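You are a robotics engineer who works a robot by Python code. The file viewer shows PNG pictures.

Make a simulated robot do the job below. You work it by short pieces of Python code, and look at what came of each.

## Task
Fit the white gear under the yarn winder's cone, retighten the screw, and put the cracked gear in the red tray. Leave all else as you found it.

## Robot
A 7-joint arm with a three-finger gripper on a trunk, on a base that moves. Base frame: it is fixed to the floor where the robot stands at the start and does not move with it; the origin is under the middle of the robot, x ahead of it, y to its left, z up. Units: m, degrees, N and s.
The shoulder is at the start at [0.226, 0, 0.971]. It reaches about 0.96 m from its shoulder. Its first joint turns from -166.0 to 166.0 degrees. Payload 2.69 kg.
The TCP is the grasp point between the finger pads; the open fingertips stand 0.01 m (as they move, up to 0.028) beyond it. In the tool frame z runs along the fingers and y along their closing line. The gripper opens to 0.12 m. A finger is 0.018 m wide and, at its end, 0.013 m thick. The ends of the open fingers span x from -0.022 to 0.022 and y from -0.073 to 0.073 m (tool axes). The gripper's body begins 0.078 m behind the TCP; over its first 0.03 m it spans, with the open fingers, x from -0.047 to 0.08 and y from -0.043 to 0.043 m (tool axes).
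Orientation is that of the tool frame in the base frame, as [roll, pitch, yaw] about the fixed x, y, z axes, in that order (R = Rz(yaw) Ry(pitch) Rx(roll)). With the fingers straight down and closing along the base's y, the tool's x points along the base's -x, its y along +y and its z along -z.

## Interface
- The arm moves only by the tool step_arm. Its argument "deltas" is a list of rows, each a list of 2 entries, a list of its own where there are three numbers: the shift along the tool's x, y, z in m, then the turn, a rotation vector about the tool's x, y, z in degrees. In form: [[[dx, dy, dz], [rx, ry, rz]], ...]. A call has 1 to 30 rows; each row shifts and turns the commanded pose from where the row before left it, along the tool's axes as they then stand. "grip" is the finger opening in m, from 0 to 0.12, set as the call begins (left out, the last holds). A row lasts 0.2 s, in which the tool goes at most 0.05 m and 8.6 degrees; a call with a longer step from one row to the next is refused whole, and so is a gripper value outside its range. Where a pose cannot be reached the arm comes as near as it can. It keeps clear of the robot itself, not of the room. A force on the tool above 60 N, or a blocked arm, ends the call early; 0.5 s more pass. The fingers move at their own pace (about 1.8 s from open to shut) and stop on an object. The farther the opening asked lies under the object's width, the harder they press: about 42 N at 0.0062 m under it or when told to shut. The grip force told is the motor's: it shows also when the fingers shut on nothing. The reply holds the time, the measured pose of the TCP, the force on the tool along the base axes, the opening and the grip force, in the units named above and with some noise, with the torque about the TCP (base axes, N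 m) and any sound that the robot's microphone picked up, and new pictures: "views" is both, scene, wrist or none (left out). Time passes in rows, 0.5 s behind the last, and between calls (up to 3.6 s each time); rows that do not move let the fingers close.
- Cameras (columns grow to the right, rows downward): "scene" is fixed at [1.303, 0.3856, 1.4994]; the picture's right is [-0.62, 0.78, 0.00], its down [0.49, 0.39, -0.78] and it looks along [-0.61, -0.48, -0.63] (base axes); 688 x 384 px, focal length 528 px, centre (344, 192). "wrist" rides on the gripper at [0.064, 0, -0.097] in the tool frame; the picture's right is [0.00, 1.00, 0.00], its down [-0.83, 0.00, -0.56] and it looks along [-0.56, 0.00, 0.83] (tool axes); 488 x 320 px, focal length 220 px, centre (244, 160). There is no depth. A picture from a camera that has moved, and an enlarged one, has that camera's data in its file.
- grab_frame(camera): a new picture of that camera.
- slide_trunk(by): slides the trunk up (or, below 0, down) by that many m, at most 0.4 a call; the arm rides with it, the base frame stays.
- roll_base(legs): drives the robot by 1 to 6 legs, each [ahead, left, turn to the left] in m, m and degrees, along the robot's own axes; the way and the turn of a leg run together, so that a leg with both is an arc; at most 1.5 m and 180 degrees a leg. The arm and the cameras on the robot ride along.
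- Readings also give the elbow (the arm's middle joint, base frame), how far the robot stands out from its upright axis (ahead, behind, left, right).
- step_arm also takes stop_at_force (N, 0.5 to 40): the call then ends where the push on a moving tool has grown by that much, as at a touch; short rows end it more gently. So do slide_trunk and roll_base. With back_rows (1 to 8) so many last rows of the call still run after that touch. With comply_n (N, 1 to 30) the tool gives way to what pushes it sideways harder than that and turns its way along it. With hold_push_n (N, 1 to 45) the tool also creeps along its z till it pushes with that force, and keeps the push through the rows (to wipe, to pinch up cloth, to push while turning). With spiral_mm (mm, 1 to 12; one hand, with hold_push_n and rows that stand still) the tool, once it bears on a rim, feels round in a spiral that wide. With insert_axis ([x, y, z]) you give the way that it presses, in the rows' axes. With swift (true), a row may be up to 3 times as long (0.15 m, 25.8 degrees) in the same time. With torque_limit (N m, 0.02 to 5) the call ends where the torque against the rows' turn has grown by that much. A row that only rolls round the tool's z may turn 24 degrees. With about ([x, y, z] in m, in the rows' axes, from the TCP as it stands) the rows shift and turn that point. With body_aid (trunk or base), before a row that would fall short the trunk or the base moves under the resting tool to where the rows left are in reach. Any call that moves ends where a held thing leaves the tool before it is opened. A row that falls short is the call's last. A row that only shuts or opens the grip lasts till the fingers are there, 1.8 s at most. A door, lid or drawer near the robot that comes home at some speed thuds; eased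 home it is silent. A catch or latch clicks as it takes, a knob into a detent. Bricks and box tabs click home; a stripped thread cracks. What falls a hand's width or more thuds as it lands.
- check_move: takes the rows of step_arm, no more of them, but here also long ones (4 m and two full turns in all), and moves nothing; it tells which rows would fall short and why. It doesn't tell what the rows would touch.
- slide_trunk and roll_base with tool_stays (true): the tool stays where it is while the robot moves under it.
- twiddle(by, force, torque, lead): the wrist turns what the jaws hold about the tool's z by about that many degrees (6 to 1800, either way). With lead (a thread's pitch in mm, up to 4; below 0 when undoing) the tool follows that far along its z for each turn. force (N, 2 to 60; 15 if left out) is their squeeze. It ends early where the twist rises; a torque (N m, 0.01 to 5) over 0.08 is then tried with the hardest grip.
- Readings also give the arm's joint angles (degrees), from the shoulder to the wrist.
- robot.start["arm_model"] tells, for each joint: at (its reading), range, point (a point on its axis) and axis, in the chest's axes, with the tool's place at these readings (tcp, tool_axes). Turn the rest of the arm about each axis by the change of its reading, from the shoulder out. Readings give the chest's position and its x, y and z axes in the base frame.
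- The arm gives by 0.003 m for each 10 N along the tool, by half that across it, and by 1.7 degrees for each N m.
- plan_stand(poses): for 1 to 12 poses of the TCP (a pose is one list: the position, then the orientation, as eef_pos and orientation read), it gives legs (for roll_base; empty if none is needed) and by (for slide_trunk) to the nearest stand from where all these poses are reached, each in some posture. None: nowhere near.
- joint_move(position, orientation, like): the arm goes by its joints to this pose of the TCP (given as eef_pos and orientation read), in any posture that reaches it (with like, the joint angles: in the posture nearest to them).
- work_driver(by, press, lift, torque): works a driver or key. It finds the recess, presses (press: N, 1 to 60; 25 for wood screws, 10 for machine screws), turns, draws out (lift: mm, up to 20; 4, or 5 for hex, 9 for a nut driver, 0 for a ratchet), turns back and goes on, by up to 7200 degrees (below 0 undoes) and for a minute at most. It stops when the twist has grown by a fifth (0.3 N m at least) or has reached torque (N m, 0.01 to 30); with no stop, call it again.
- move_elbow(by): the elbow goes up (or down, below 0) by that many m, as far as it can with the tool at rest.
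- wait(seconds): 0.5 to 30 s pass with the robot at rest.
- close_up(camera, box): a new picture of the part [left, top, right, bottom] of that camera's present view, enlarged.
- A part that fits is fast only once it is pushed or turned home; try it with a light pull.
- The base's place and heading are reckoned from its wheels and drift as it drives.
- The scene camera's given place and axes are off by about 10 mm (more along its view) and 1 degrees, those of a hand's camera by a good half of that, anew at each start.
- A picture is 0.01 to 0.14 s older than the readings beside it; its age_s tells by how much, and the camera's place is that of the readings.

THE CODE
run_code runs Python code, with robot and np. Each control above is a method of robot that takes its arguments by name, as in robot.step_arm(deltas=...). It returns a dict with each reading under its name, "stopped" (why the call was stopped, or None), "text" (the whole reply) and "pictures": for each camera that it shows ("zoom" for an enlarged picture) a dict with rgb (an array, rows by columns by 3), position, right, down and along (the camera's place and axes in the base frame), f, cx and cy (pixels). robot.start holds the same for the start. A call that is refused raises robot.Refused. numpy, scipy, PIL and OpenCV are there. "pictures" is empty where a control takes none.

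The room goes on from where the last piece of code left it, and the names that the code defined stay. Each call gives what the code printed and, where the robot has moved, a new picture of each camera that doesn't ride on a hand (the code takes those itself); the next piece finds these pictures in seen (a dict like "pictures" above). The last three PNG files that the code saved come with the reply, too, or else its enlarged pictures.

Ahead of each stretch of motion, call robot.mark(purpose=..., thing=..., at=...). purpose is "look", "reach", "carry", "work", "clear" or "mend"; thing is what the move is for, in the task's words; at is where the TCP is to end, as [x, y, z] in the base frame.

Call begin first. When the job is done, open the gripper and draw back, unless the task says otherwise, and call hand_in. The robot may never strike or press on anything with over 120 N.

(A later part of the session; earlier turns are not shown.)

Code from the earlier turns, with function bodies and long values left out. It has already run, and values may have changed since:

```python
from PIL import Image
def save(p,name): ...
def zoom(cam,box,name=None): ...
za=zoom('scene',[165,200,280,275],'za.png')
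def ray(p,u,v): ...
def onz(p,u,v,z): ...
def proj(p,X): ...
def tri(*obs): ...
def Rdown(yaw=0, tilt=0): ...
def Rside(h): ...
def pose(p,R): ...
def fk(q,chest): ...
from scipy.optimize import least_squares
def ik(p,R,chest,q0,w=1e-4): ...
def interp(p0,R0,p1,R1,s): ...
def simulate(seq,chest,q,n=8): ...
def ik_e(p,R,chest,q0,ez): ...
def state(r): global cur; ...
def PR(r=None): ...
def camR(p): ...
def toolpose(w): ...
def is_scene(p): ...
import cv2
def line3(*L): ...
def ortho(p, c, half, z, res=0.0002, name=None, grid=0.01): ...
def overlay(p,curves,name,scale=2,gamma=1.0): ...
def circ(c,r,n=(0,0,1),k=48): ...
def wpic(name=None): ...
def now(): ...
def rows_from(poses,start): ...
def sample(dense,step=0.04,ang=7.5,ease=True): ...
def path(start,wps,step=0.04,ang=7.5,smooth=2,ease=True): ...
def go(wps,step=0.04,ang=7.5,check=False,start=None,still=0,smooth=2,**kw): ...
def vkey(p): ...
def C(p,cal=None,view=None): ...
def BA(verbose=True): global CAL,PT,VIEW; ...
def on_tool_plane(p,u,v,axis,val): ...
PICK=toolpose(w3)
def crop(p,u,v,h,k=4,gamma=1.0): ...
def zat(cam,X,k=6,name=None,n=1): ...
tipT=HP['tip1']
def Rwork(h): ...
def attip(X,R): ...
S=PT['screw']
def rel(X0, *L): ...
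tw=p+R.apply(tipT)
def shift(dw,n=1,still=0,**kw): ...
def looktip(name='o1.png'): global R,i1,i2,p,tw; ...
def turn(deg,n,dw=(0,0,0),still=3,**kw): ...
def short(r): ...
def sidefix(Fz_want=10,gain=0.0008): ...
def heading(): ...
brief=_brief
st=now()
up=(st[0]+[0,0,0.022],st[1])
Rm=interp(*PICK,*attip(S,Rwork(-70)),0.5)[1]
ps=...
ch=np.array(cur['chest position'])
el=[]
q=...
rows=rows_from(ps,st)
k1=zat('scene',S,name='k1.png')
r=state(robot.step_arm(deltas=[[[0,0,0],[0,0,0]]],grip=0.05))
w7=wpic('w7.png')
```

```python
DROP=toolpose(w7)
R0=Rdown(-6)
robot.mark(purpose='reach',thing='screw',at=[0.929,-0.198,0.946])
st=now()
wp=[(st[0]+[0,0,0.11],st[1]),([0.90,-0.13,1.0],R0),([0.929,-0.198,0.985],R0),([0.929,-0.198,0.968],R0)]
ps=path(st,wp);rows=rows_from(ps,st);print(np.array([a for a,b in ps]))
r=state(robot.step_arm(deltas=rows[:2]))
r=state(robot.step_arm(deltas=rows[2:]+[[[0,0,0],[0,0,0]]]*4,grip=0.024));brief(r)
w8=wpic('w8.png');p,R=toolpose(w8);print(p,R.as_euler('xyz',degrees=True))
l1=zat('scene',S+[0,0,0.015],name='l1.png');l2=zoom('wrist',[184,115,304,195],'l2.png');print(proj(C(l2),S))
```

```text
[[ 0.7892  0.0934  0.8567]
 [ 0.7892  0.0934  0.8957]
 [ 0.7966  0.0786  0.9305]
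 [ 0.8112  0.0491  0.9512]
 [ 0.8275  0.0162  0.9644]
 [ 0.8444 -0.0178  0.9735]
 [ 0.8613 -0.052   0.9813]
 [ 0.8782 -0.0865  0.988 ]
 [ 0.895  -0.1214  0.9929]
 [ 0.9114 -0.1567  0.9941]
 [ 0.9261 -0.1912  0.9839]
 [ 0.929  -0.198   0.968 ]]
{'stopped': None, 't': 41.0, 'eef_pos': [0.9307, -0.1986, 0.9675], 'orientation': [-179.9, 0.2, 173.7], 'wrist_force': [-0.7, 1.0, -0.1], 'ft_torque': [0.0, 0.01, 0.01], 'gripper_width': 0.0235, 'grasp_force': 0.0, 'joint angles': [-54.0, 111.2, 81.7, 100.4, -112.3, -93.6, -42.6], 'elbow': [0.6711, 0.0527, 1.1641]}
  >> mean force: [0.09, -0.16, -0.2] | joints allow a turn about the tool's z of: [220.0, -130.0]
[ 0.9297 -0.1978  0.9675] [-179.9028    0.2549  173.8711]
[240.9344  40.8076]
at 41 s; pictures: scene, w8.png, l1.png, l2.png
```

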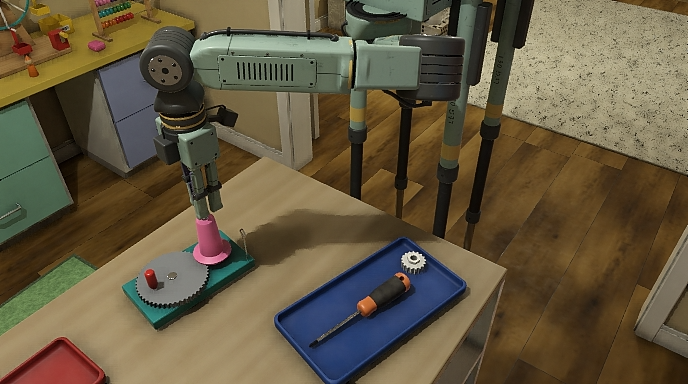

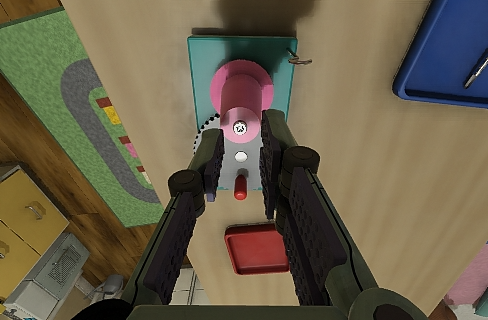

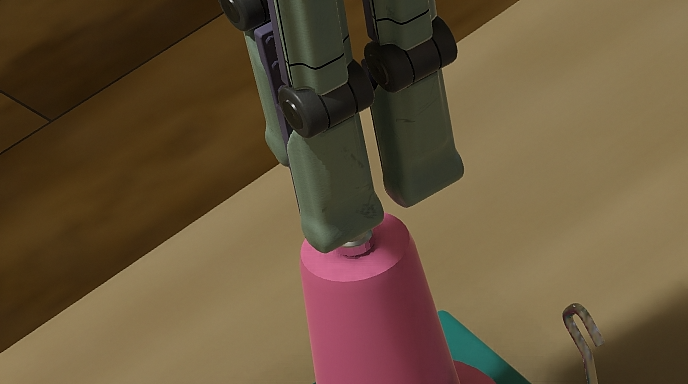

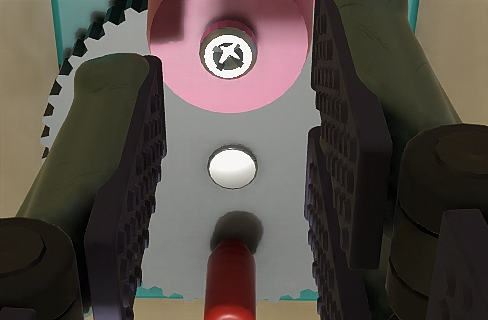

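```python
from scipy.ndimage import map_coordinates,gaussian_filter
def edges(p,c,r,win=6,k=90,arc=None,n=(0,0,1)):
    im=gaussian_filter(np.asarray(p['rgb']).astype(float),(0.8,0.8,0));cp=C(p,view={})
    t=np.linspace(0,2*np.pi,k,endpoint=False) if arc is None else np.concatenate([np.radians(np.linspace(a,b,max(4,int(k*abs(b-a)/360)))) for a,b in arc])
    U=np.stack([np.cos(t),np.sin(t),0*t],1);a=proj(cp,c+r*U);b=proj(cp,c+r*1.05*U);nn=b-a;nn/=np.linalg.norm(nn,axis=1)[:,None]
    s=np.arange(-win,win+.01,0.25);out=[];H,W=im.shape[:2]
    for ai,ni in zip(a,nn):
        q=ai+np.outer(s,ni)
        if q.min()<1 or q[:,0].max()>W-1 or q[:,1].max()>H-1: continue
        v=np.stack([map_coordinates(im[...,j],[q[:,1]-.5,q[:,0]-.5],order=1) for j in range(3)],1)
        g=np.linalg.norm(v[4:]-v[:-4],axis=1);j=g.argmax()
        if g[j]>6: out.append(q[j+2])
    return np.array(out)
def fitcirc(p,c,r,free='r',arc=None,wins=(8,4,2.5)):
    c=np.array(c,float);cp=C(p,view={})
    for w in wins:
        E=edges(p,c,r,w,arc=arc)
        def f(x):
            z,rr=(c[2],x[2]) if free=='r' else (x[2],r) if free=='z' else (c[2],r)
            P=np.array([onz(cp,u,v,z) for u,v in E]);return (np.linalg.norm(P[:,:2]-x[:2],axis=1)-rr)*1000
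        s=least_squares(f,[c[0],c[1],r if free=='r' else c[2]],loss='cauchy',f_scale=0.12,x_scale=0.001)
        c[:2]=s.x[:2]
        if free=='r': r=s.x[2]
        elif free=='z': c[2]=s.x[2]
    return c,r,round(float(np.median(np.abs(s.fun))),3),len(E)
c,rt,e,n=fitcirc(k1,onz(C(k1),346,205,0.915),0.0156);print('top',c,rt,e,n)
cf,rf,e,n=fitcirc(za,onz(C(za),291,262,0.845),0.029,arc=[(-40,170)]);print('flange',cf,rf,e,n)
l3=zoom('wrist',[170,50,310,150],'l3.png')
u,v=proj(l3,ray(w8,240,125)[0]+ray(w8,240,125)[1])
c2_,_,e,n=fitcirc(l3,onz(C(l3),u,v,0.917),rt,free='z');print('wrist top',c2_,e,n)
u,v=proj(l3,ray(w8,242,92)[0]+ray(w8,242,92)[1])
c3_,_,e,n=fitcirc(l3,onz(C(l3),u,v,0.846),rf,free='z',arc=[(60,300)]);print('wrist flange',c3_,e,n)
overlay(l3,[circ(c2_,rt),circ(c3_,rf)],'o1.png');overlay(za,[circ(c,rt),circ(cf,rf)],'o2.png')
l4=zoom('wrist',[200,215,310,285],'l4.png')
print(on_tool_plane(l2,160,57,0,.009),on_tool_plane(l2,310,128,0,-.004),on_tool_plane(l2,311,85,0,.004))
```

```text
top [ 0.9284 -0.1966  0.915 ] 0.014849703446653742 0.068 90
flange [ 0.9306 -0.1927  0.845 ] 0.032432852558942134 0.06 52
wrist top [ 0.9307 -0.1997  0.9146] 0.05 85
wrist flange [ 0.9302 -0.1995  0.8418] 0.128 60
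[ 0.009 -0.012  0.028] [-0.004   0.0123  0.028 ] [0.004  0.0121 0.0281]
at 41 s; pictures: o1.png, o2.png, l4.png
```

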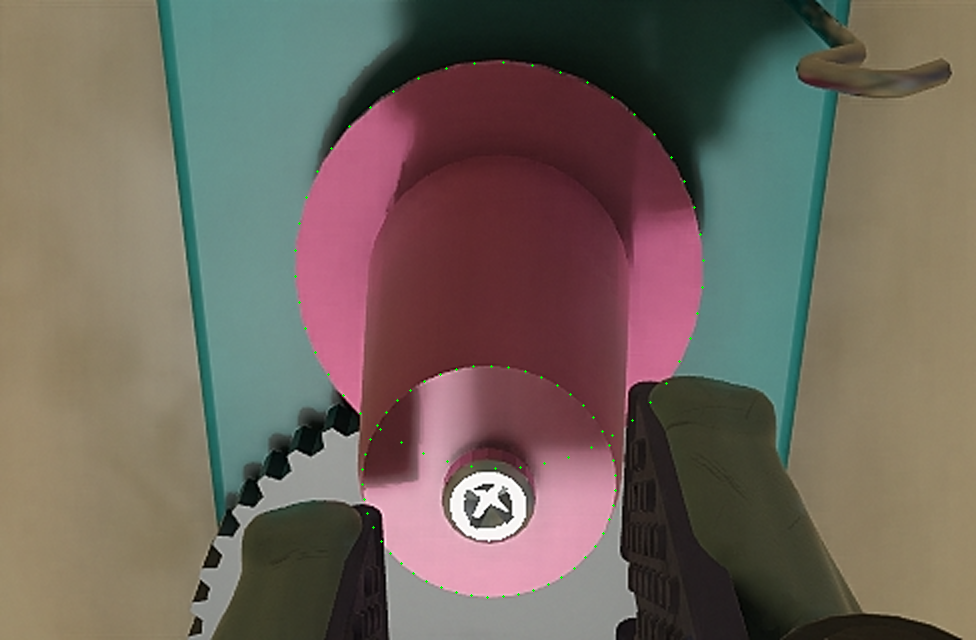

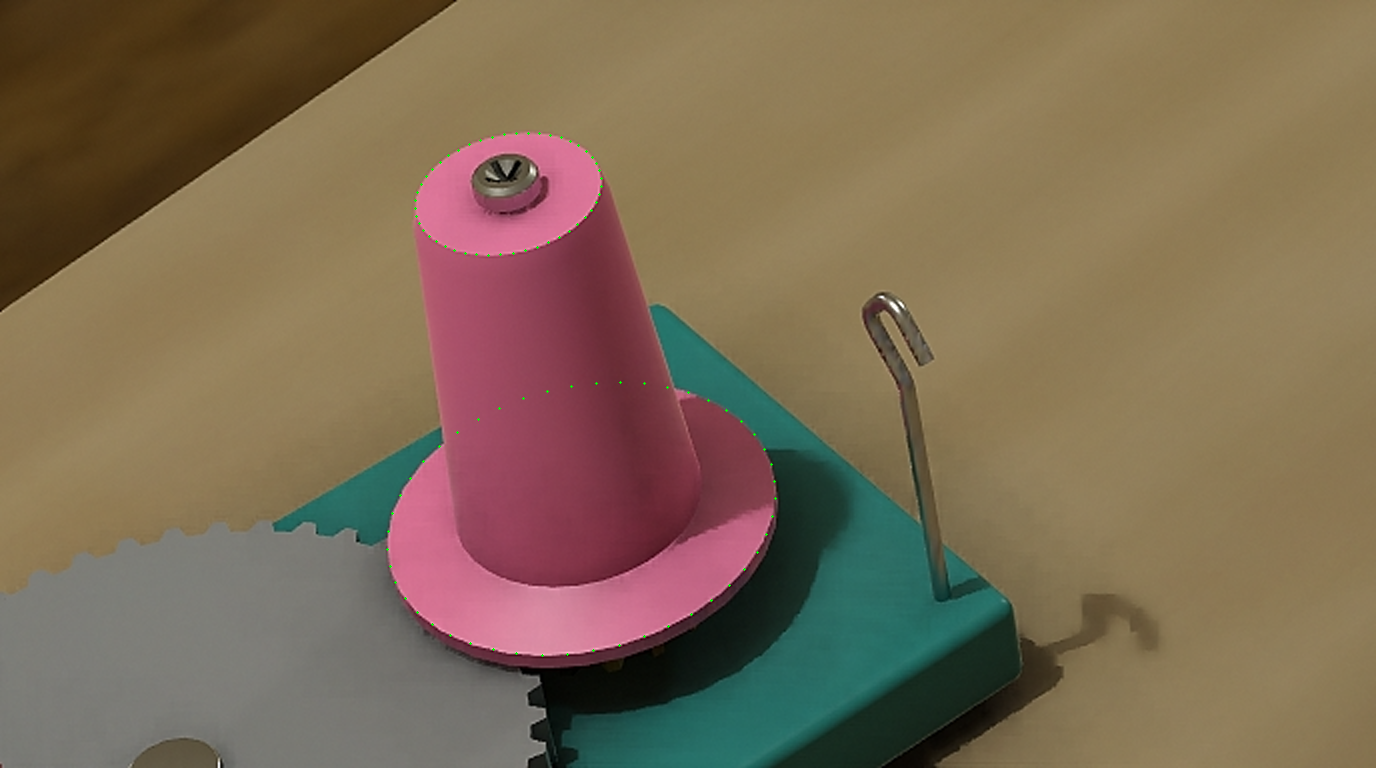

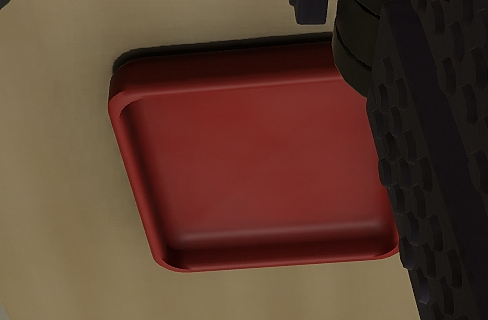

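```python
AX=np.array([0.9305,-0.1996]);ZT=0.9146
r=go([([*AX,0.9475],R0)],step=0.01,still=3,grip=0.019)
def conefit(z=None,name=None):
    X=np.array([*AX,z or ZT]);q=zat('wrist',X,k=4);c,_,e,n=fitcirc(q,X,rt,free='z',arc=[(-35,35),(140,220)],wins=(14,6,3));p,R=toolpose(q)
    print('cone top',c,e,n,'in tool',R.inv().apply(c-p),'tcp',p,R.as_euler('xyz',degrees=True))
    if name: overlay(q,[circ(c,rt)],name)
    return c
c=conefit(name='o1.png')
l1=zat('scene',S+[0,0,0.01],name='l1.png')
```

```text
{'stopped': None, 't': 42.5, 'eef_pos': [0.9294, -0.1979, 0.9494], 'orientation': [179.9, -0.2, 174.3], 'wrist_force': [0.1, 0.8, -1.3], 'ft_torque': [0.01, 0.0, 0.0], 'gripper_width': 0.0191, 'grasp_force': 0.1, 'joint angles': [-53.6, 109.8, 83.2, 101.3, -110.8, -92.6, -43.8], 'elbow': [0.6781, 0.0537, 1.156]}
  >> mean force: [-0.1, 0.27, 0.11] | joints allow a turn about the tool's z of: [220.0, -130.0]
cone top [ 0.9316 -0.1998  0.9144] 0.044 33 in tool [-0.0007 -0.0005  0.0341] tcp [ 0.931  -0.1994  0.9485] [179.7753  -0.2165 174.2   ]
at 43 s; pictures: scene, o1.png, l1.png
```

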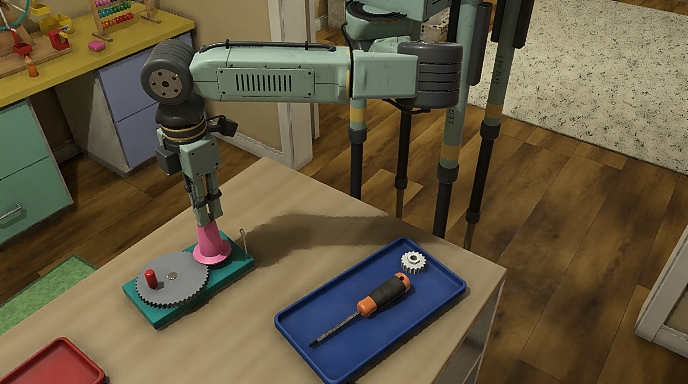

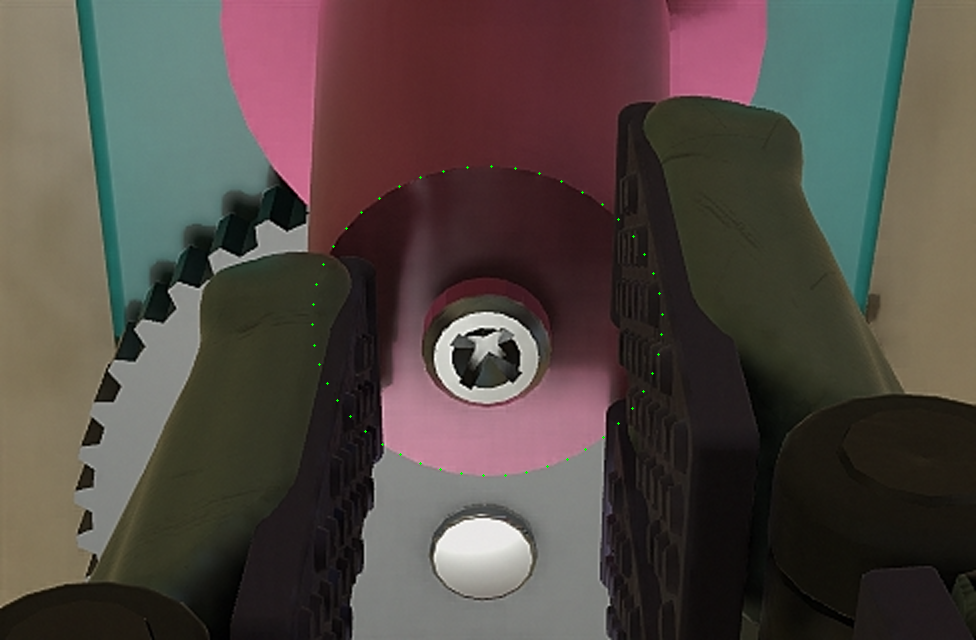

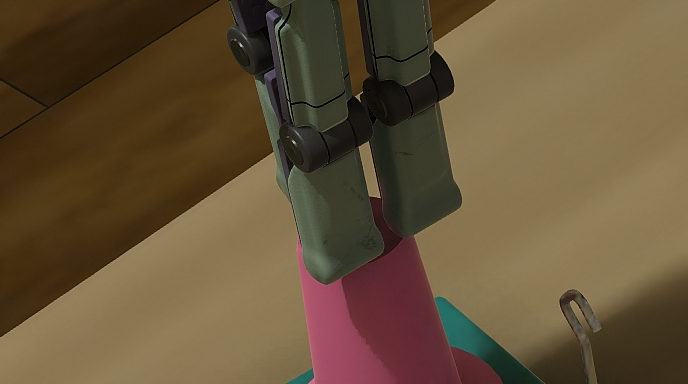

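```python
def tstep(d,n=1,still=0,rot=(0,0,0),**kw):
    rows=[[(np.array(d)/n).tolist(),(np.array(rot)/n).tolist()]]*n+[[[0,0,0],[0,0,0]]]*still
    r=state(robot.step_arm(deltas=rows,**kw));brief(r);return r
r=tstep([-0.0006,-0.0007,0.009],n=9,stop_at_force=3)
AX=np.array([0.9312,-0.1998])
c=conefit(name='o1.png')
```

```text
{'stopped': "stopped in row 9: the force on the tool changed by as much as was asked; the commanded pose now lies on the row's line, as far along as the tool got", 't': 44.8, 'eef_pos': [0.9301, -0.1986, 0.9431], 'orientation': [179.9, -0.1, 174.3], 'wrist_force': [0.7, -0.1, 1.0], 'ft_torque': [-0.03, -0.02, 0.0], 'gripper_width': 0.0191, 'grasp_force': 0.2, 'joint angles': [-53.6, 109.3, 83.6, 101.8, -110.2, -92.3, -44.1], 'elbow': [0.6717, 0.0514, 1.1531]}
  >> joints allow a turn about the tool's z of: [220.0, -130.0] | stopped in row 9: the force on the tool changed by as much as was asked; the commanded pose now lies on the row's line, as far along as the tool got
cone top [ 0.9305 -0.1995  0.9137] 0.032 37 in tool [-0.0008  0.0002  0.0284] tcp [ 0.9298 -0.1997  0.9421] [179.7716  -0.2125 174.4027]
at 45 s; pictures: scene, o1.png
```

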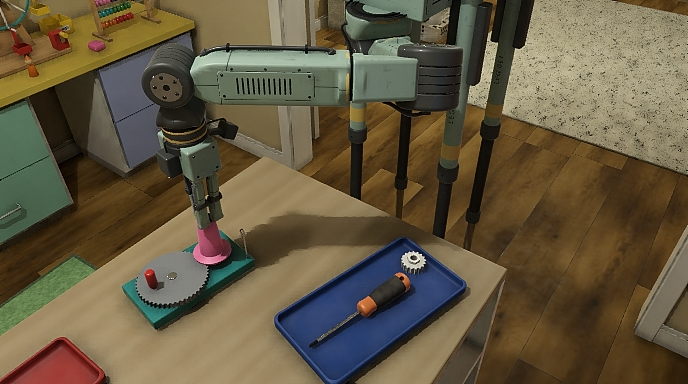

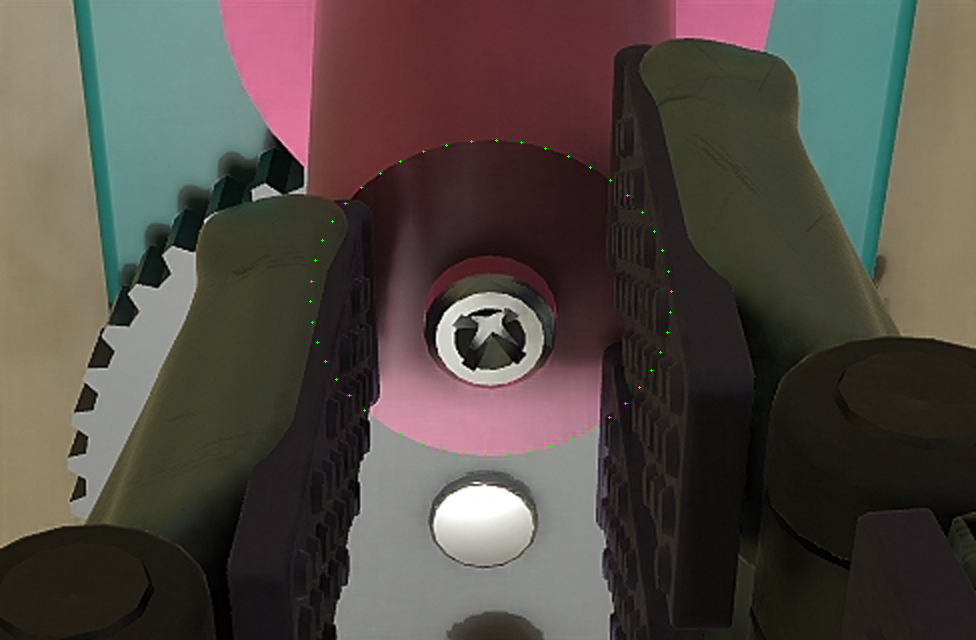

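```python
ZTOUCH=0.9421
robot.mark(purpose='work',thing='screw',at=[*AX,0.948])
r=tstep([-0.0006,-0.0002,-0.0009],n=1,still=1)
print(now()[0])
r=state(robot.twiddle(by=-360,force=15,lead=-0.8));brief(r)
def screwlook(name='o1.png'):
    global m1,m2
    p,R=now();print('tcp',p,R.as_euler('xyz',degrees=True))
    m1=zat('wrist',[*AX,ZT+0.003],k=5);m2=zat('scene',S)
    Image.fromarray(np.hstack([cv2.resize(np.asarray(m1['rgb']).astype(np.uint8),None,fx=2,fy=2,interpolation=cv2.INTER_CUBIC),crop(m2,344,192,80,4)])).save(name)
screwlook()
```

```text
{'stopped': None, 't': 45.6, 'eef_pos': [0.9311, -0.1994, 0.9439], 'orientation': [179.9, -0.2, 174.3], 'wrist_force': [0.2, -0.2, 0.1], 'ft_torque': [-0.01, 0.02, -0.03], 'gripper_width': 0.0191, 'grasp_force': 0.1, 'joint angles': [-53.4, 109.3, 83.6, 101.6, -110.2, -92.4, -44.0], 'elbow': [0.6717, 0.0514, 1.1531]}
  >> joints allow a turn about the tool's z of: [220.0, -130.0]
[ 0.9325 -0.2003  0.9421]
{'stopped': None, 't': 62.7, 'eef_pos': [0.9315, -0.2004, 0.945], 'orientation': [179.6, -0.7, 174.3], 'wrist_force': [-0.1, -0.2, -0.1], 'ft_torque': [0.02, 0.02, 0.04], 'gripper_width': 0.013, 'grasp_force': 0.0, 'joint angles': [-46.8, 87.7, 65.8, 101.0, -92.6, -114.9, -48.7], 'elbow': [0.715, 0.0432, 1.0319]}
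  >> mean force: [-0.49, -0.19, -2.4] | fingers rolled: -360.0 | strokes: 4
tcp [ 0.9309 -0.2013  0.9451] [179.4731  -0.6362 174.3821]
at 63 s; pictures: scene, o1.png
```

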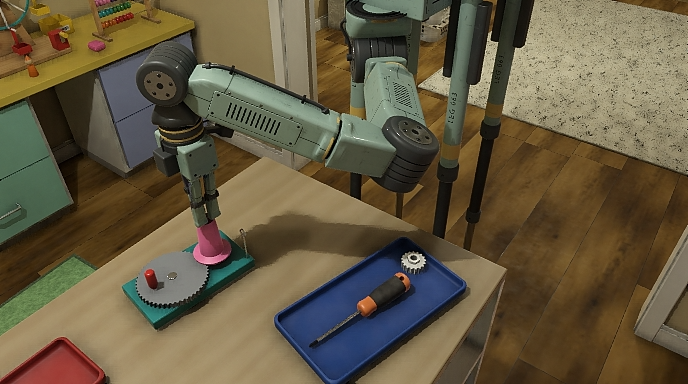

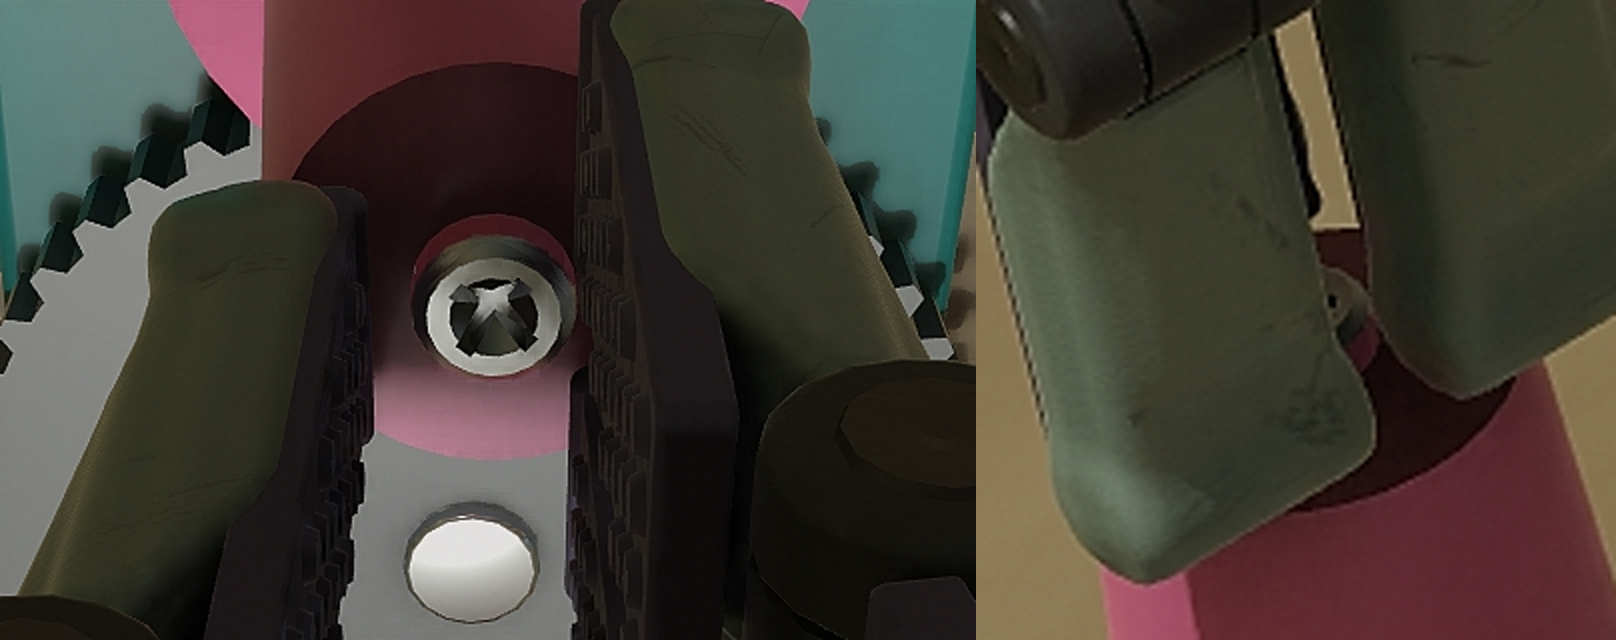

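```python
def screwfit(h0=0.005,name='o1.png'):
    X=np.array([*AX,ZT]);q=zat('wrist',X+[0,0,0.002],k=4.5,n=2);p,R=toolpose(q);yaw=R.as_euler('xyz',degrees=True)[2]-180
    c,_,e,n=fitcirc(q,X,rt,free='z',arc=[(yaw-25,yaw+20),(yaw+160,yaw+215)],wins=(14,6,3))
    s_,rs,e2,n2=fitcirc(q,c+[0,0,h0],0.0042,free='r',wins=(5,3,2))
    o,dd=ray(C(q,view={}),*proj(C(q,view={}),s_));t=((c-o)[:2]@dd[:2])/(dd[:2]@dd[:2]);hh=(o+t*dd)[2]-c[2]
    print('cone',c,e,n,'in tool',R.inv().apply(c-p),'head top above cone %.4f'%hh,'r %.4f'%rs,e2,'tcp',p,R.as_euler('xyz',degrees=True))
    if name: overlay(q,[circ(c,rt),circ(s_,rs,k=16)],name,gamma=0.75)
    return c,hh,R.inv().apply(c-p)
screwfit(name=None)
r=state(robot.move_elbow(by=0.12));brief(r)
print(now()[0],now()[1].as_euler('xyz',degrees=True))
r=go([([*AX,0.9438],Rdown(-96))],ang=8.4,grip=0.017,still=3)
c,hh,ct=screwfit()
```

```text
cone [ 0.9296 -0.1992  0.914 ] 0.041 24 in tool [0.0011 0.0017 0.0311] head top above cone 0.0062 r 0.0043 0.035 tcp [ 0.9309 -0.2013  0.9451] [179.4731  -0.6362 174.3821]
{'stopped': None, 't': 64.0, 'eef_pos': [0.9312, -0.2004, 0.9446], 'orientation': [179.4, -0.7, 174.4], 'wrist_force': [0.7, -0.6, -0.3], 'ft_torque': [-0.01, 0.02, 0.01], 'gripper_width': 0.013, 'grasp_force': 0.1, 'joint angles': [-52.8, 110.4, 84.2, 100.8, -111.2, -92.4, -43.8], 'elbow': [0.6756, 0.0485, 1.1574]}
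[ 0.9305 -0.2012  0.9448] [179.3982  -0.7125 174.4019]
{'stopped': None, 't': 67.0, 'eef_pos': [0.9331, -0.2003, 0.9445], 'orientation': [179.9, 0.3, 83.7], 'wrist_force': [0.7, -0.5, -0.3], 'ft_torque': [0.0, 0.02, -0.02], 'gripper_width': 0.0174, 'grasp_force': 0.0, 'joint angles': [-52.1, 101.6, 77.2, 101.2, -104.3, -99.8, 44.4], 'elbow': [0.6876, 0.0596, 1.1059]}
  >> mean force: [0.05, -0.25, 0.04] | joints allow a turn about the tool's z of: [130.0, -220.0]
cone [ 0.9311 -0.1984  0.9146] 0.038 24 in tool [ 0.0008 -0.001   0.0305] head top above cone 0.0061 r 0.0044 0.034 tcp [ 0.9319 -0.1992  0.9451] [179.913    0.2048  83.8275]
at 67 s; pictures: scene, o1.png
```

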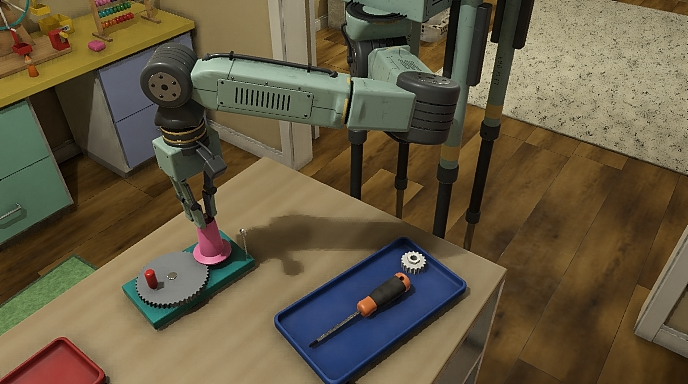

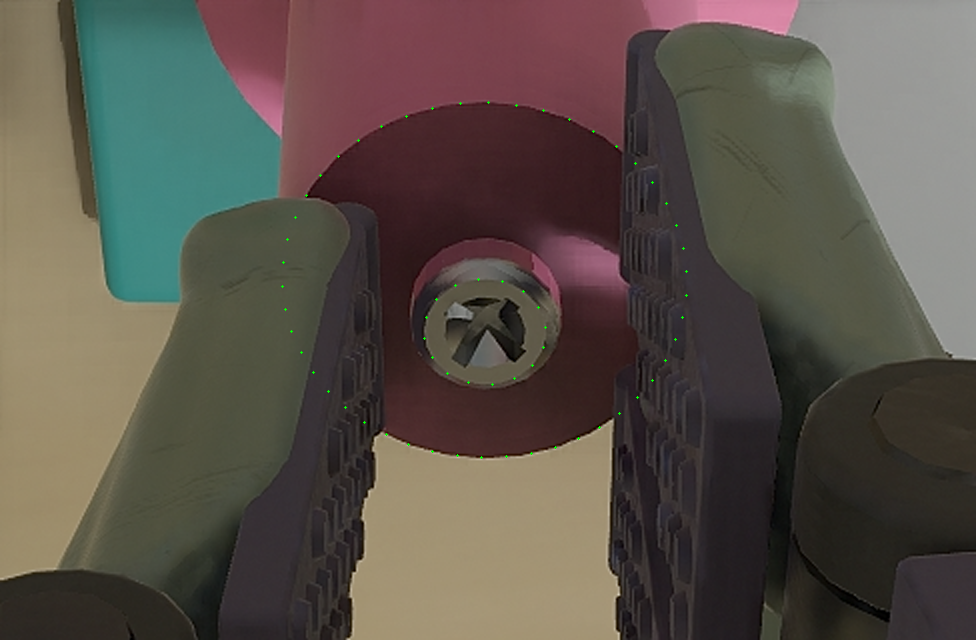

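```python
s_,rs,e2,n2=fitcirc(l3,c2_+[0,0,0.005],0.0042,free='r',wins=(4,2,2));o,dd=ray(C(l3,view={}),*proj(C(l3,view={}),s_));t=((c2_-o)[:2]@dd[:2])/(dd[:2]@dd[:2]);print('head before twiddle',(o+t*dd)[2]-c2_[2],rs)
r=tstep([0.0007,-0.0013,0.001],n=1,still=1)
r=state(robot.twiddle(by=-720,force=15,lead=-0.9));brief(r)
c,hh,ct=screwfit(h0=0.0078)
```

```text
head before twiddle 0.004940555847049777 0.004377517781784239
{'stopped': None, 't': 67.5, 'eef_pos': [0.9318, -0.1991, 0.9439], 'orientation': [179.9, 0.3, 84.0], 'wrist_force': [0.1, -0.1, 0.2], 'ft_torque': [-0.04, -0.01, 0.01], 'gripper_width': 0.0174, 'grasp_force': 0.1, 'joint angles': [-52.3, 101.5, 77.2, 101.4, -104.2, -99.7, 44.3], 'elbow': [0.6867, 0.0592, 1.1088]}
  >> joints allow a turn about the tool's z of: [130.0, -220.0]
{'stopped': None, 't': 93.5, 'eef_pos': [0.9334, -0.1988, 0.9478], 'orientation': [179.4, 0.1, -95.6], 'wrist_force': [-0.6, 0.3, -0.2], 'ft_torque': [0.0, 0.01, 0.01], 'gripper_width': 0.0133, 'grasp_force': 0.0, 'joint angles': [-46.8, 87.6, 65.1, 100.4, -92.6, -115.3, -138.3], 'elbow': [0.716, 0.0435, 1.0291]}
  >> mean force: [-0.04, -0.31, -1.97] | fingers rolled: -720.0 | strokes: 5
cone [ 0.9315 -0.2006  0.9144] 0.039 23 in tool [0.0006 0.0018 0.0334] head top above cone 0.0082 r 0.0045 0.111 tcp [ 0.9337 -0.2001  0.9477] [179.3144  -0.0762 -95.5665]
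at 94 s; pictures: scene, o1.png
```

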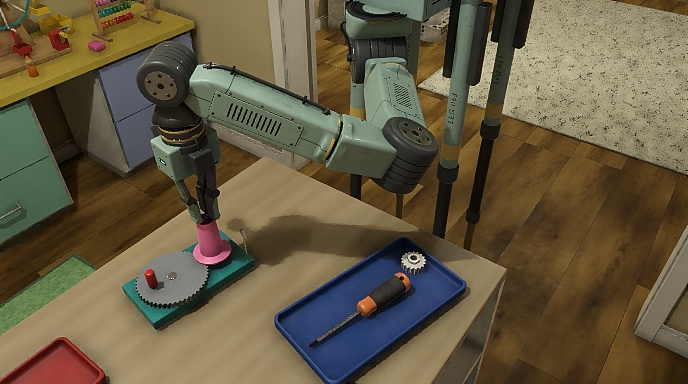

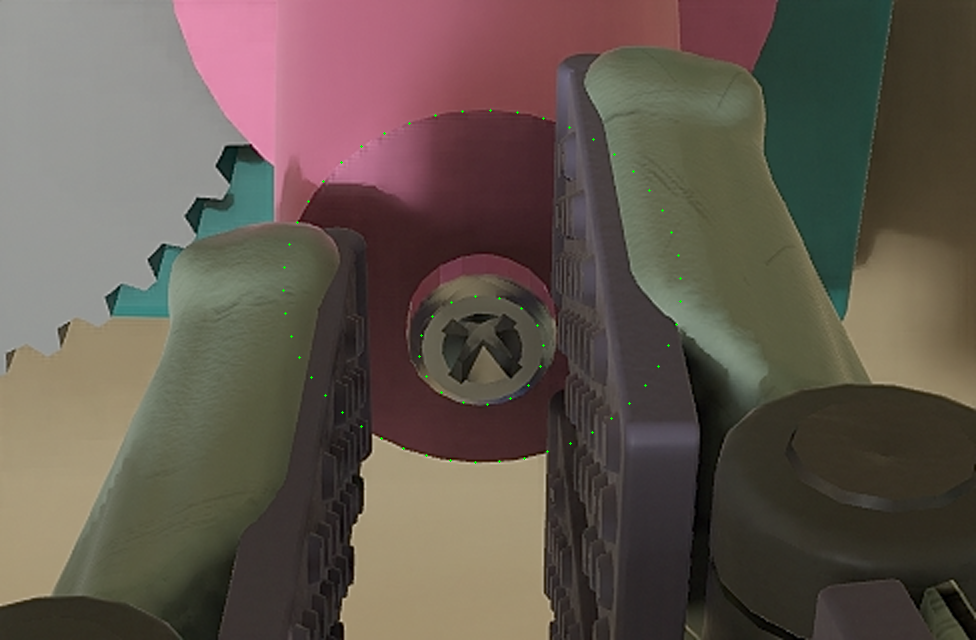

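```python
AX=np.array([0.9313,-0.1996])
def roll(deg,**kw):
    n=int(np.ceil(abs(deg)/22))+1;w=np.ones(n);w[0]=w[-1]=.5
    r=state(robot.step_arm(deltas=[[[0,0,0],[0,0,float(deg*x/w.sum())]] for x in w],**kw));brief(r);return r
r=state(robot.move_elbow(by=0.14));
r=roll(180,grip=0.018)
r=go([([*AX,0.9452],Rdown(-96))],still=2)
c,hh,ct=screwfit(h0=0.0082,name=None)
if np.abs(ct[:2]-[0,0.0004]).max()>0.0007: tstep([ct[0],ct[1]-0.0004,ct[2]-0.031],still=1)
r=state(robot.twiddle(by=-1440,force=15,lead=-1.0));brief(r)
screwlook()
```

```text
{'stopped': None, 't': 97.2, 'eef_pos': [0.9338, -0.1988, 0.9476], 'orientation': [-179.3, 0.1, 84.3], 'wrist_force': [0.2, 0.0, -0.5], 'ft_torque': [-0.01, 0.05, 0.01], 'gripper_width': 0.0181, 'grasp_force': 0.1, 'joint angles': [-51.8, 102.7, 77.7, 100.2, -105.3, -99.9, 44.3], 'elbow': [0.6891, 0.0539, 1.1146]}
  >> joints allow a turn about the tool's z of: [130.0, -220.0]
{'stopped': None, 't': 97.8, 'eef_pos': [0.9308, -0.1983, 0.9441], 'orientation': [-180.0, 0.0, 84.0], 'wrist_force': [0.2, -0.3, -0.3], 'ft_torque': [-0.01, -0.01, -0.03], 'gripper_width': 0.0181, 'grasp_force': 0.0, 'joint angles': [-52.6, 102.3, 77.5, 101.7, -104.7, -99.3, 44.3], 'elbow': [0.6831, 0.0592, 1.1134]}
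  >> mean force: [-0.47, -0.11, 0.22] | joints allow a turn about the tool's z of: [130.0, -220.0]
cone [ 0.9318 -0.1987  0.9139] 0.035 24 in tool [-0.0011  0.0013  0.0303] head top above cone 0.0084 r 0.0045 0.091 tcp [ 0.9305 -0.1975  0.9442] [179.8348  -0.0273  84.0252]
{'stopped': None, 't': 98.3, 'eef_pos': [0.9319, -0.1994, 0.9462], 'orientation': [-180.0, 0.0, 84.0], 'wrist_force': [-0.7, 0.2, -0.1], 'ft_torque': [-0.01, -0.03, -0.01], 'gripper_width': 0.0181, 'grasp_force': 0.1, 'joint angles': [-52.3, 102.3, 77.6, 101.4, -104.7, -99.3, 44.2], 'elbow': [0.6839, 0.0564, 1.1118]}
  >> joints allow a turn about the tool's z of: [130.0, -220.0]
{'stopped': 'it has come off its thread and is still held', 't': 111.2, 'eef_pos': [0.9327, -0.199, 0.9512], 'orientation': [179.7, -0.1, -76.0], 'wrist_force': [-0.7, -0.6, -0.9], 'ft_torque': [-0.04, 0.01, -0.01], 'gripper_width': 0.0078, 'grasp_force': 41.6, 'joint angles': [-51.9, 102.2, 76.5, 100.4, -105.1, -100.8, -155.5], 'elbow': [0.6865, 0.0546, 1.1123]}
  >> fingers rolled: -380.0 | strokes: 3 | stopped: it has come off its thread and is still held
tcp [ 0.933  -0.1984  0.9522] [179.5892  -0.193  -75.9788]
at 111 s; pictures: scene, o1.png
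```

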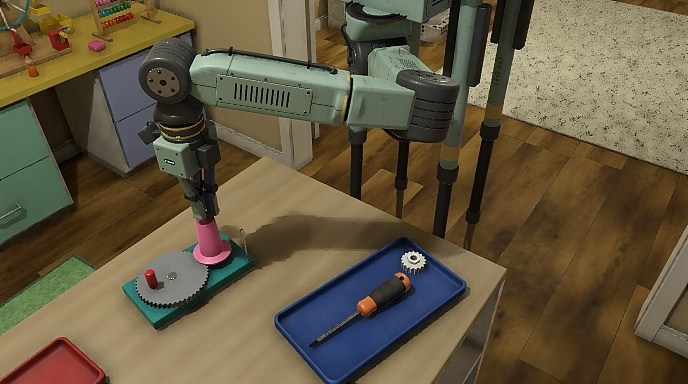

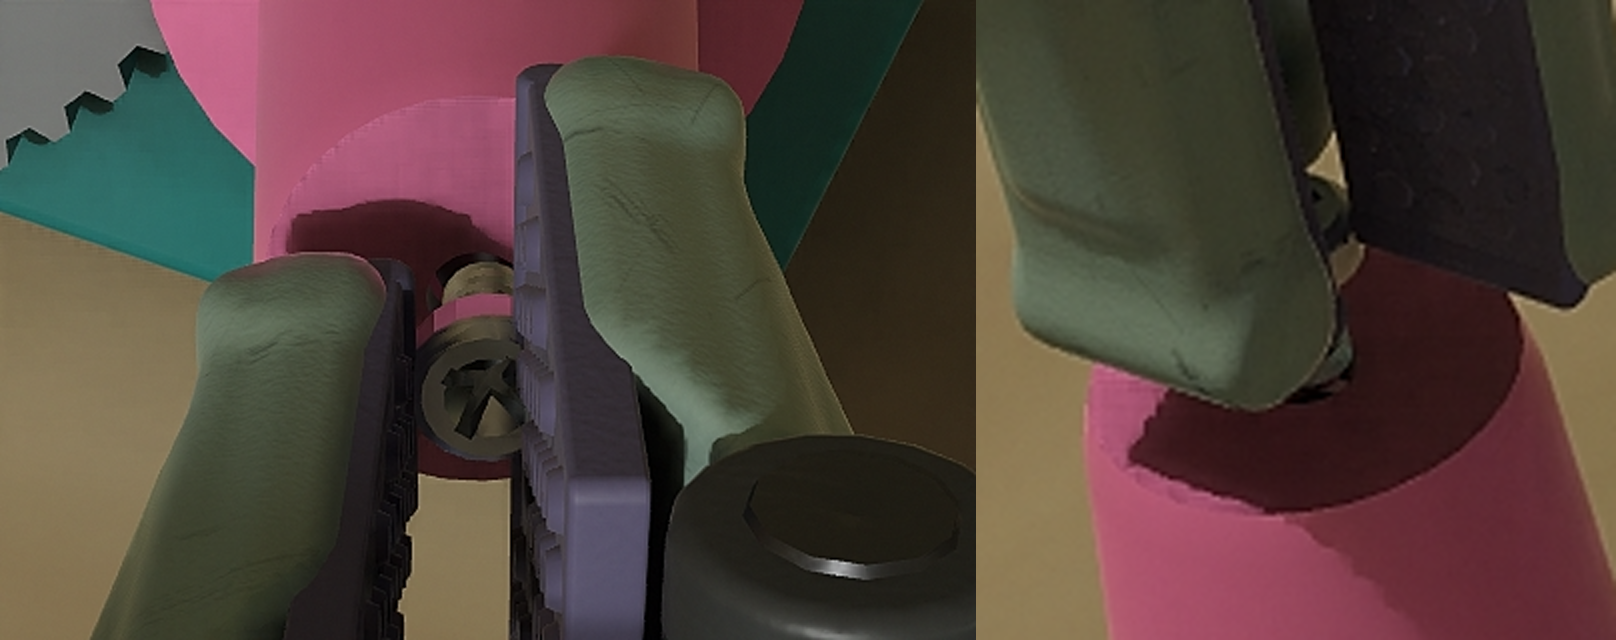

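```python
q=zat('wrist',[*AX,ZT+0.005],k=6,n=4);p,R=toolpose(q)
yaw=R.as_euler('xyz',degrees=True)[2]-180
c,_,e,n=fitcirc(q,[*AX,ZT],rt,free='z',arc=[(yaw-12,yaw+8),(yaw+178,yaw+250)],wins=(10,5,3));print(c,e,n,R.inv().apply(c-p))
s_,rs,e2,n2=fitcirc(q,c+[0,0,0.0145],0.0044,free='z',arc=[(yaw+170,yaw+370)],wins=(8,4,2));print(s_,e2,R.inv().apply(s_-p))
overlay(q,[circ(c,rt),circ(s_,rs,k=16)],'o1.png',scale=3,gamma=0.7)
```

```text
[ 0.932  -0.1994  0.9143] 0.026 16 [0.0006 0.001  0.0379]
[ 0.9316 -0.2016  0.9319] 0.053 [0.0027 0.0019 0.0203]
at 111 s; pictures: o1.png
```

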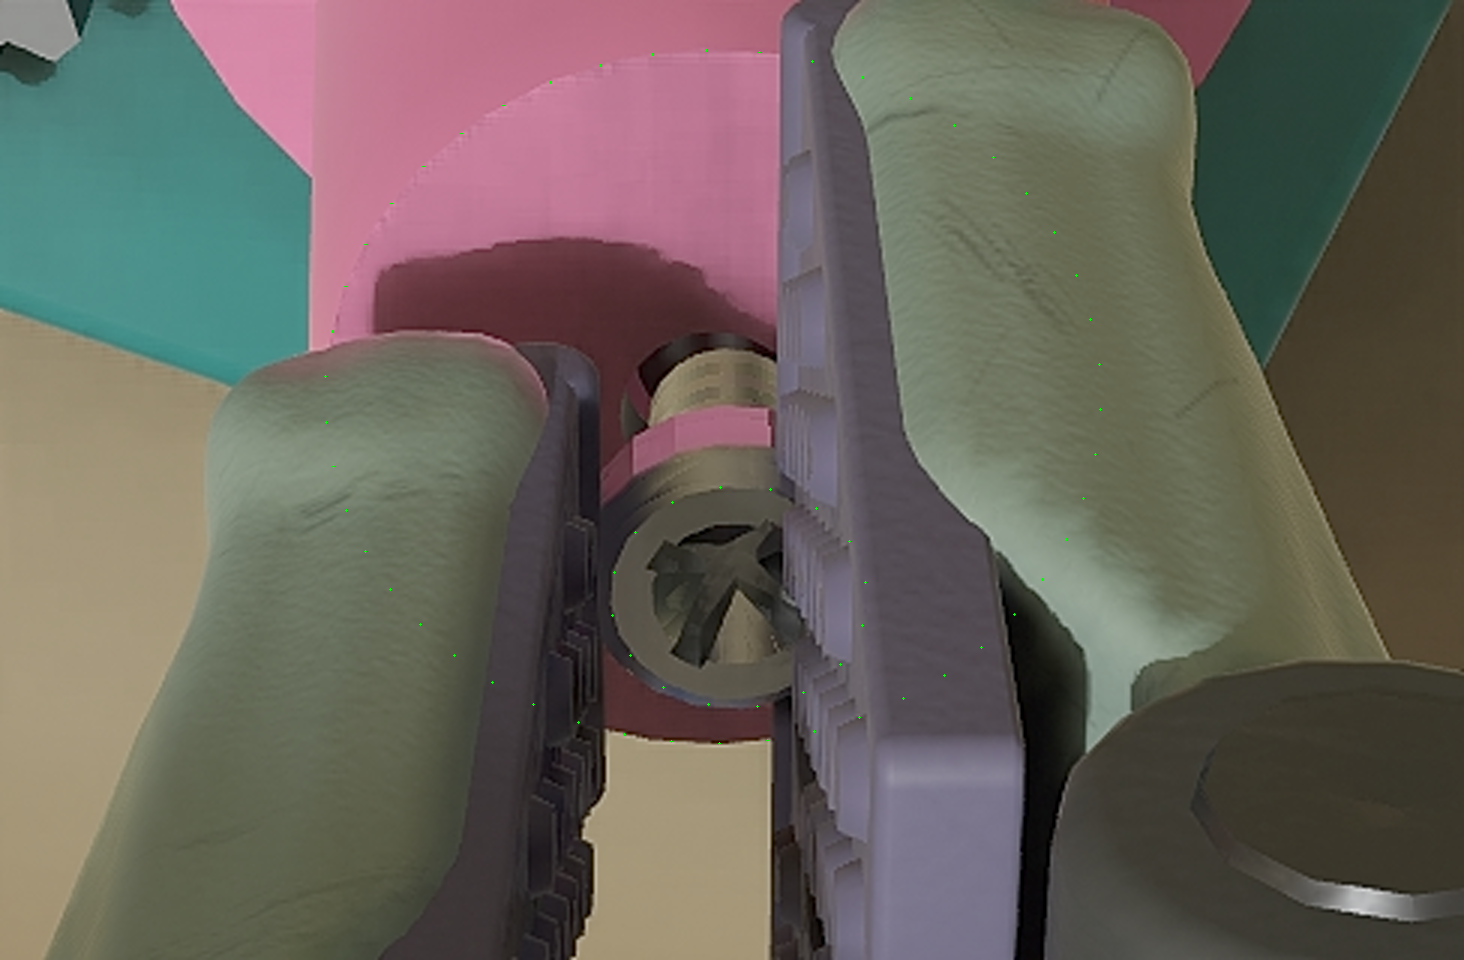

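```python
robot.mark(purpose='carry',thing='screw',at=[*AX,0.947])
r=tstep([0,0,0.0045],n=5,stop_at_force=2)
print(now()[0])
screwlook()
```

```text
{'stopped': "stopped in row 5: the force on the tool changed by as much as was asked; the commanded pose now lies on the row's line, as far along as the tool got", 't': 113.1, 'eef_pos': [0.9343, -0.1979, 0.9473], 'orientation': [179.6, 0.0, -76.0], 'wrist_force': [-0.9, -0.1, -1.5], 'ft_torque': [0.0, 0.02, 0.0], 'gripper_width': 0.007, 'grasp_force': 42.0, 'joint angles': [-52.5, 104.8, 79.4, 100.5, -107.1, -97.5, -154.6], 'elbow': [0.6828, 0.0545, 1.1242]}
  >> joints allow a turn about the tool's z of: [330.0, -20.0] | stopped in row 5: the force on the tool changed by as much as was asked; the commanded pose now lies on the row's line, as far along as the tool got
[ 0.9337 -0.1998  0.9475]
tcp [ 0.9337 -0.1998  0.9475] [179.4838  -0.0701 -75.9242]
at 113 s; pictures: scene, o1.png
```

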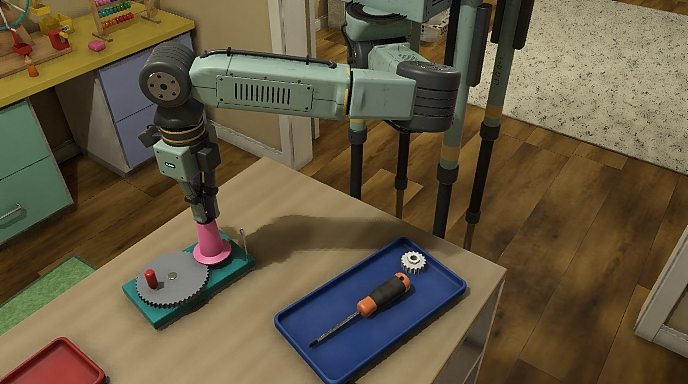

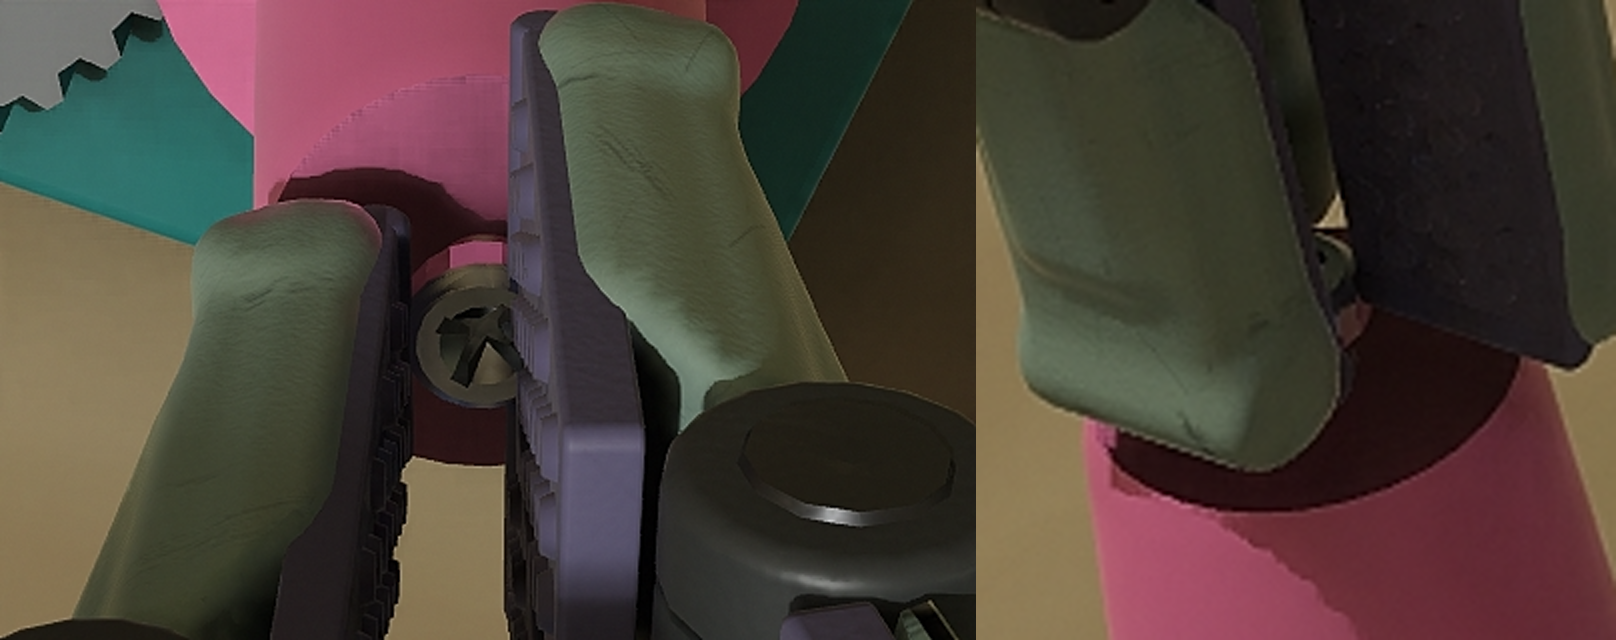

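```python
robot.mark(purpose='reach',thing='cone',at=[*AX,0.918])
r=tstep([0,0,0],n=1,grip=0.02)
r=go([([*AX,0.9475],Rdown(40)),([*AX,0.918],R0)],ang=8.4,grip=0.048,still=3)
X=np.array([*AX,ZT]);q=zat('wrist',X,k=3.5);p,R=toolpose(q);c,_,e,n=fitcirc(q,X,rt,free='z',wins=(14,6,3));print(c,e,n,R.inv().apply(c-p),p,R.as_euler('xyz',degrees=True))
overlay(q,[circ(c,rt)],'o1.png',gamma=0.8)
```

```text
{'stopped': None, 't': 113.7, 'eef_pos': [0.9347, -0.198, 0.9477], 'orientation': [179.6, 0.0, -76.0], 'wrist_force': [0.0, 0.3, 0.6], 'ft_torque': [-0.02, 0.02, 0.02], 'gripper_width': 0.0199, 'grasp_force': 0.1, 'joint angles': [-52.4, 104.8, 79.4, 100.4, -107.1, -97.6, -154.6], 'elbow': [0.6839, 0.0558, 1.1249]}
  >> mean force: [-0.06, 0.27, 0.18] | joints allow a turn about the tool's z of: [330.0, -20.0]
{'stopped': None, 't': 117.4, 'eef_pos': [0.9304, -0.1993, 0.9167], 'orientation': [-180.0, 0.2, 173.8], 'wrist_force': [0.1, 0.9, -0.1], 'ft_torque': [0.01, -0.03, -0.01], 'gripper_width': 0.0479, 'grasp_force': 0.0, 'joint angles': [-52.3, 97.0, 77.3, 103.6, -99.8, -100.5, -47.0], 'elbow': [0.6897, 0.0623, 1.0785]}
  >> mean force: [0.24, -0.27, -0.48] | joints allow a turn about the tool's z of: [220.0, -130.0]
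[ 0.931  -0.2004  0.9143] 0.042 82 [-0.001  -0.0001  0.0031] [ 0.93   -0.2002  0.9174] [179.9951   0.1297 173.9904]
at 117 s; pictures: scene, o1.png
```

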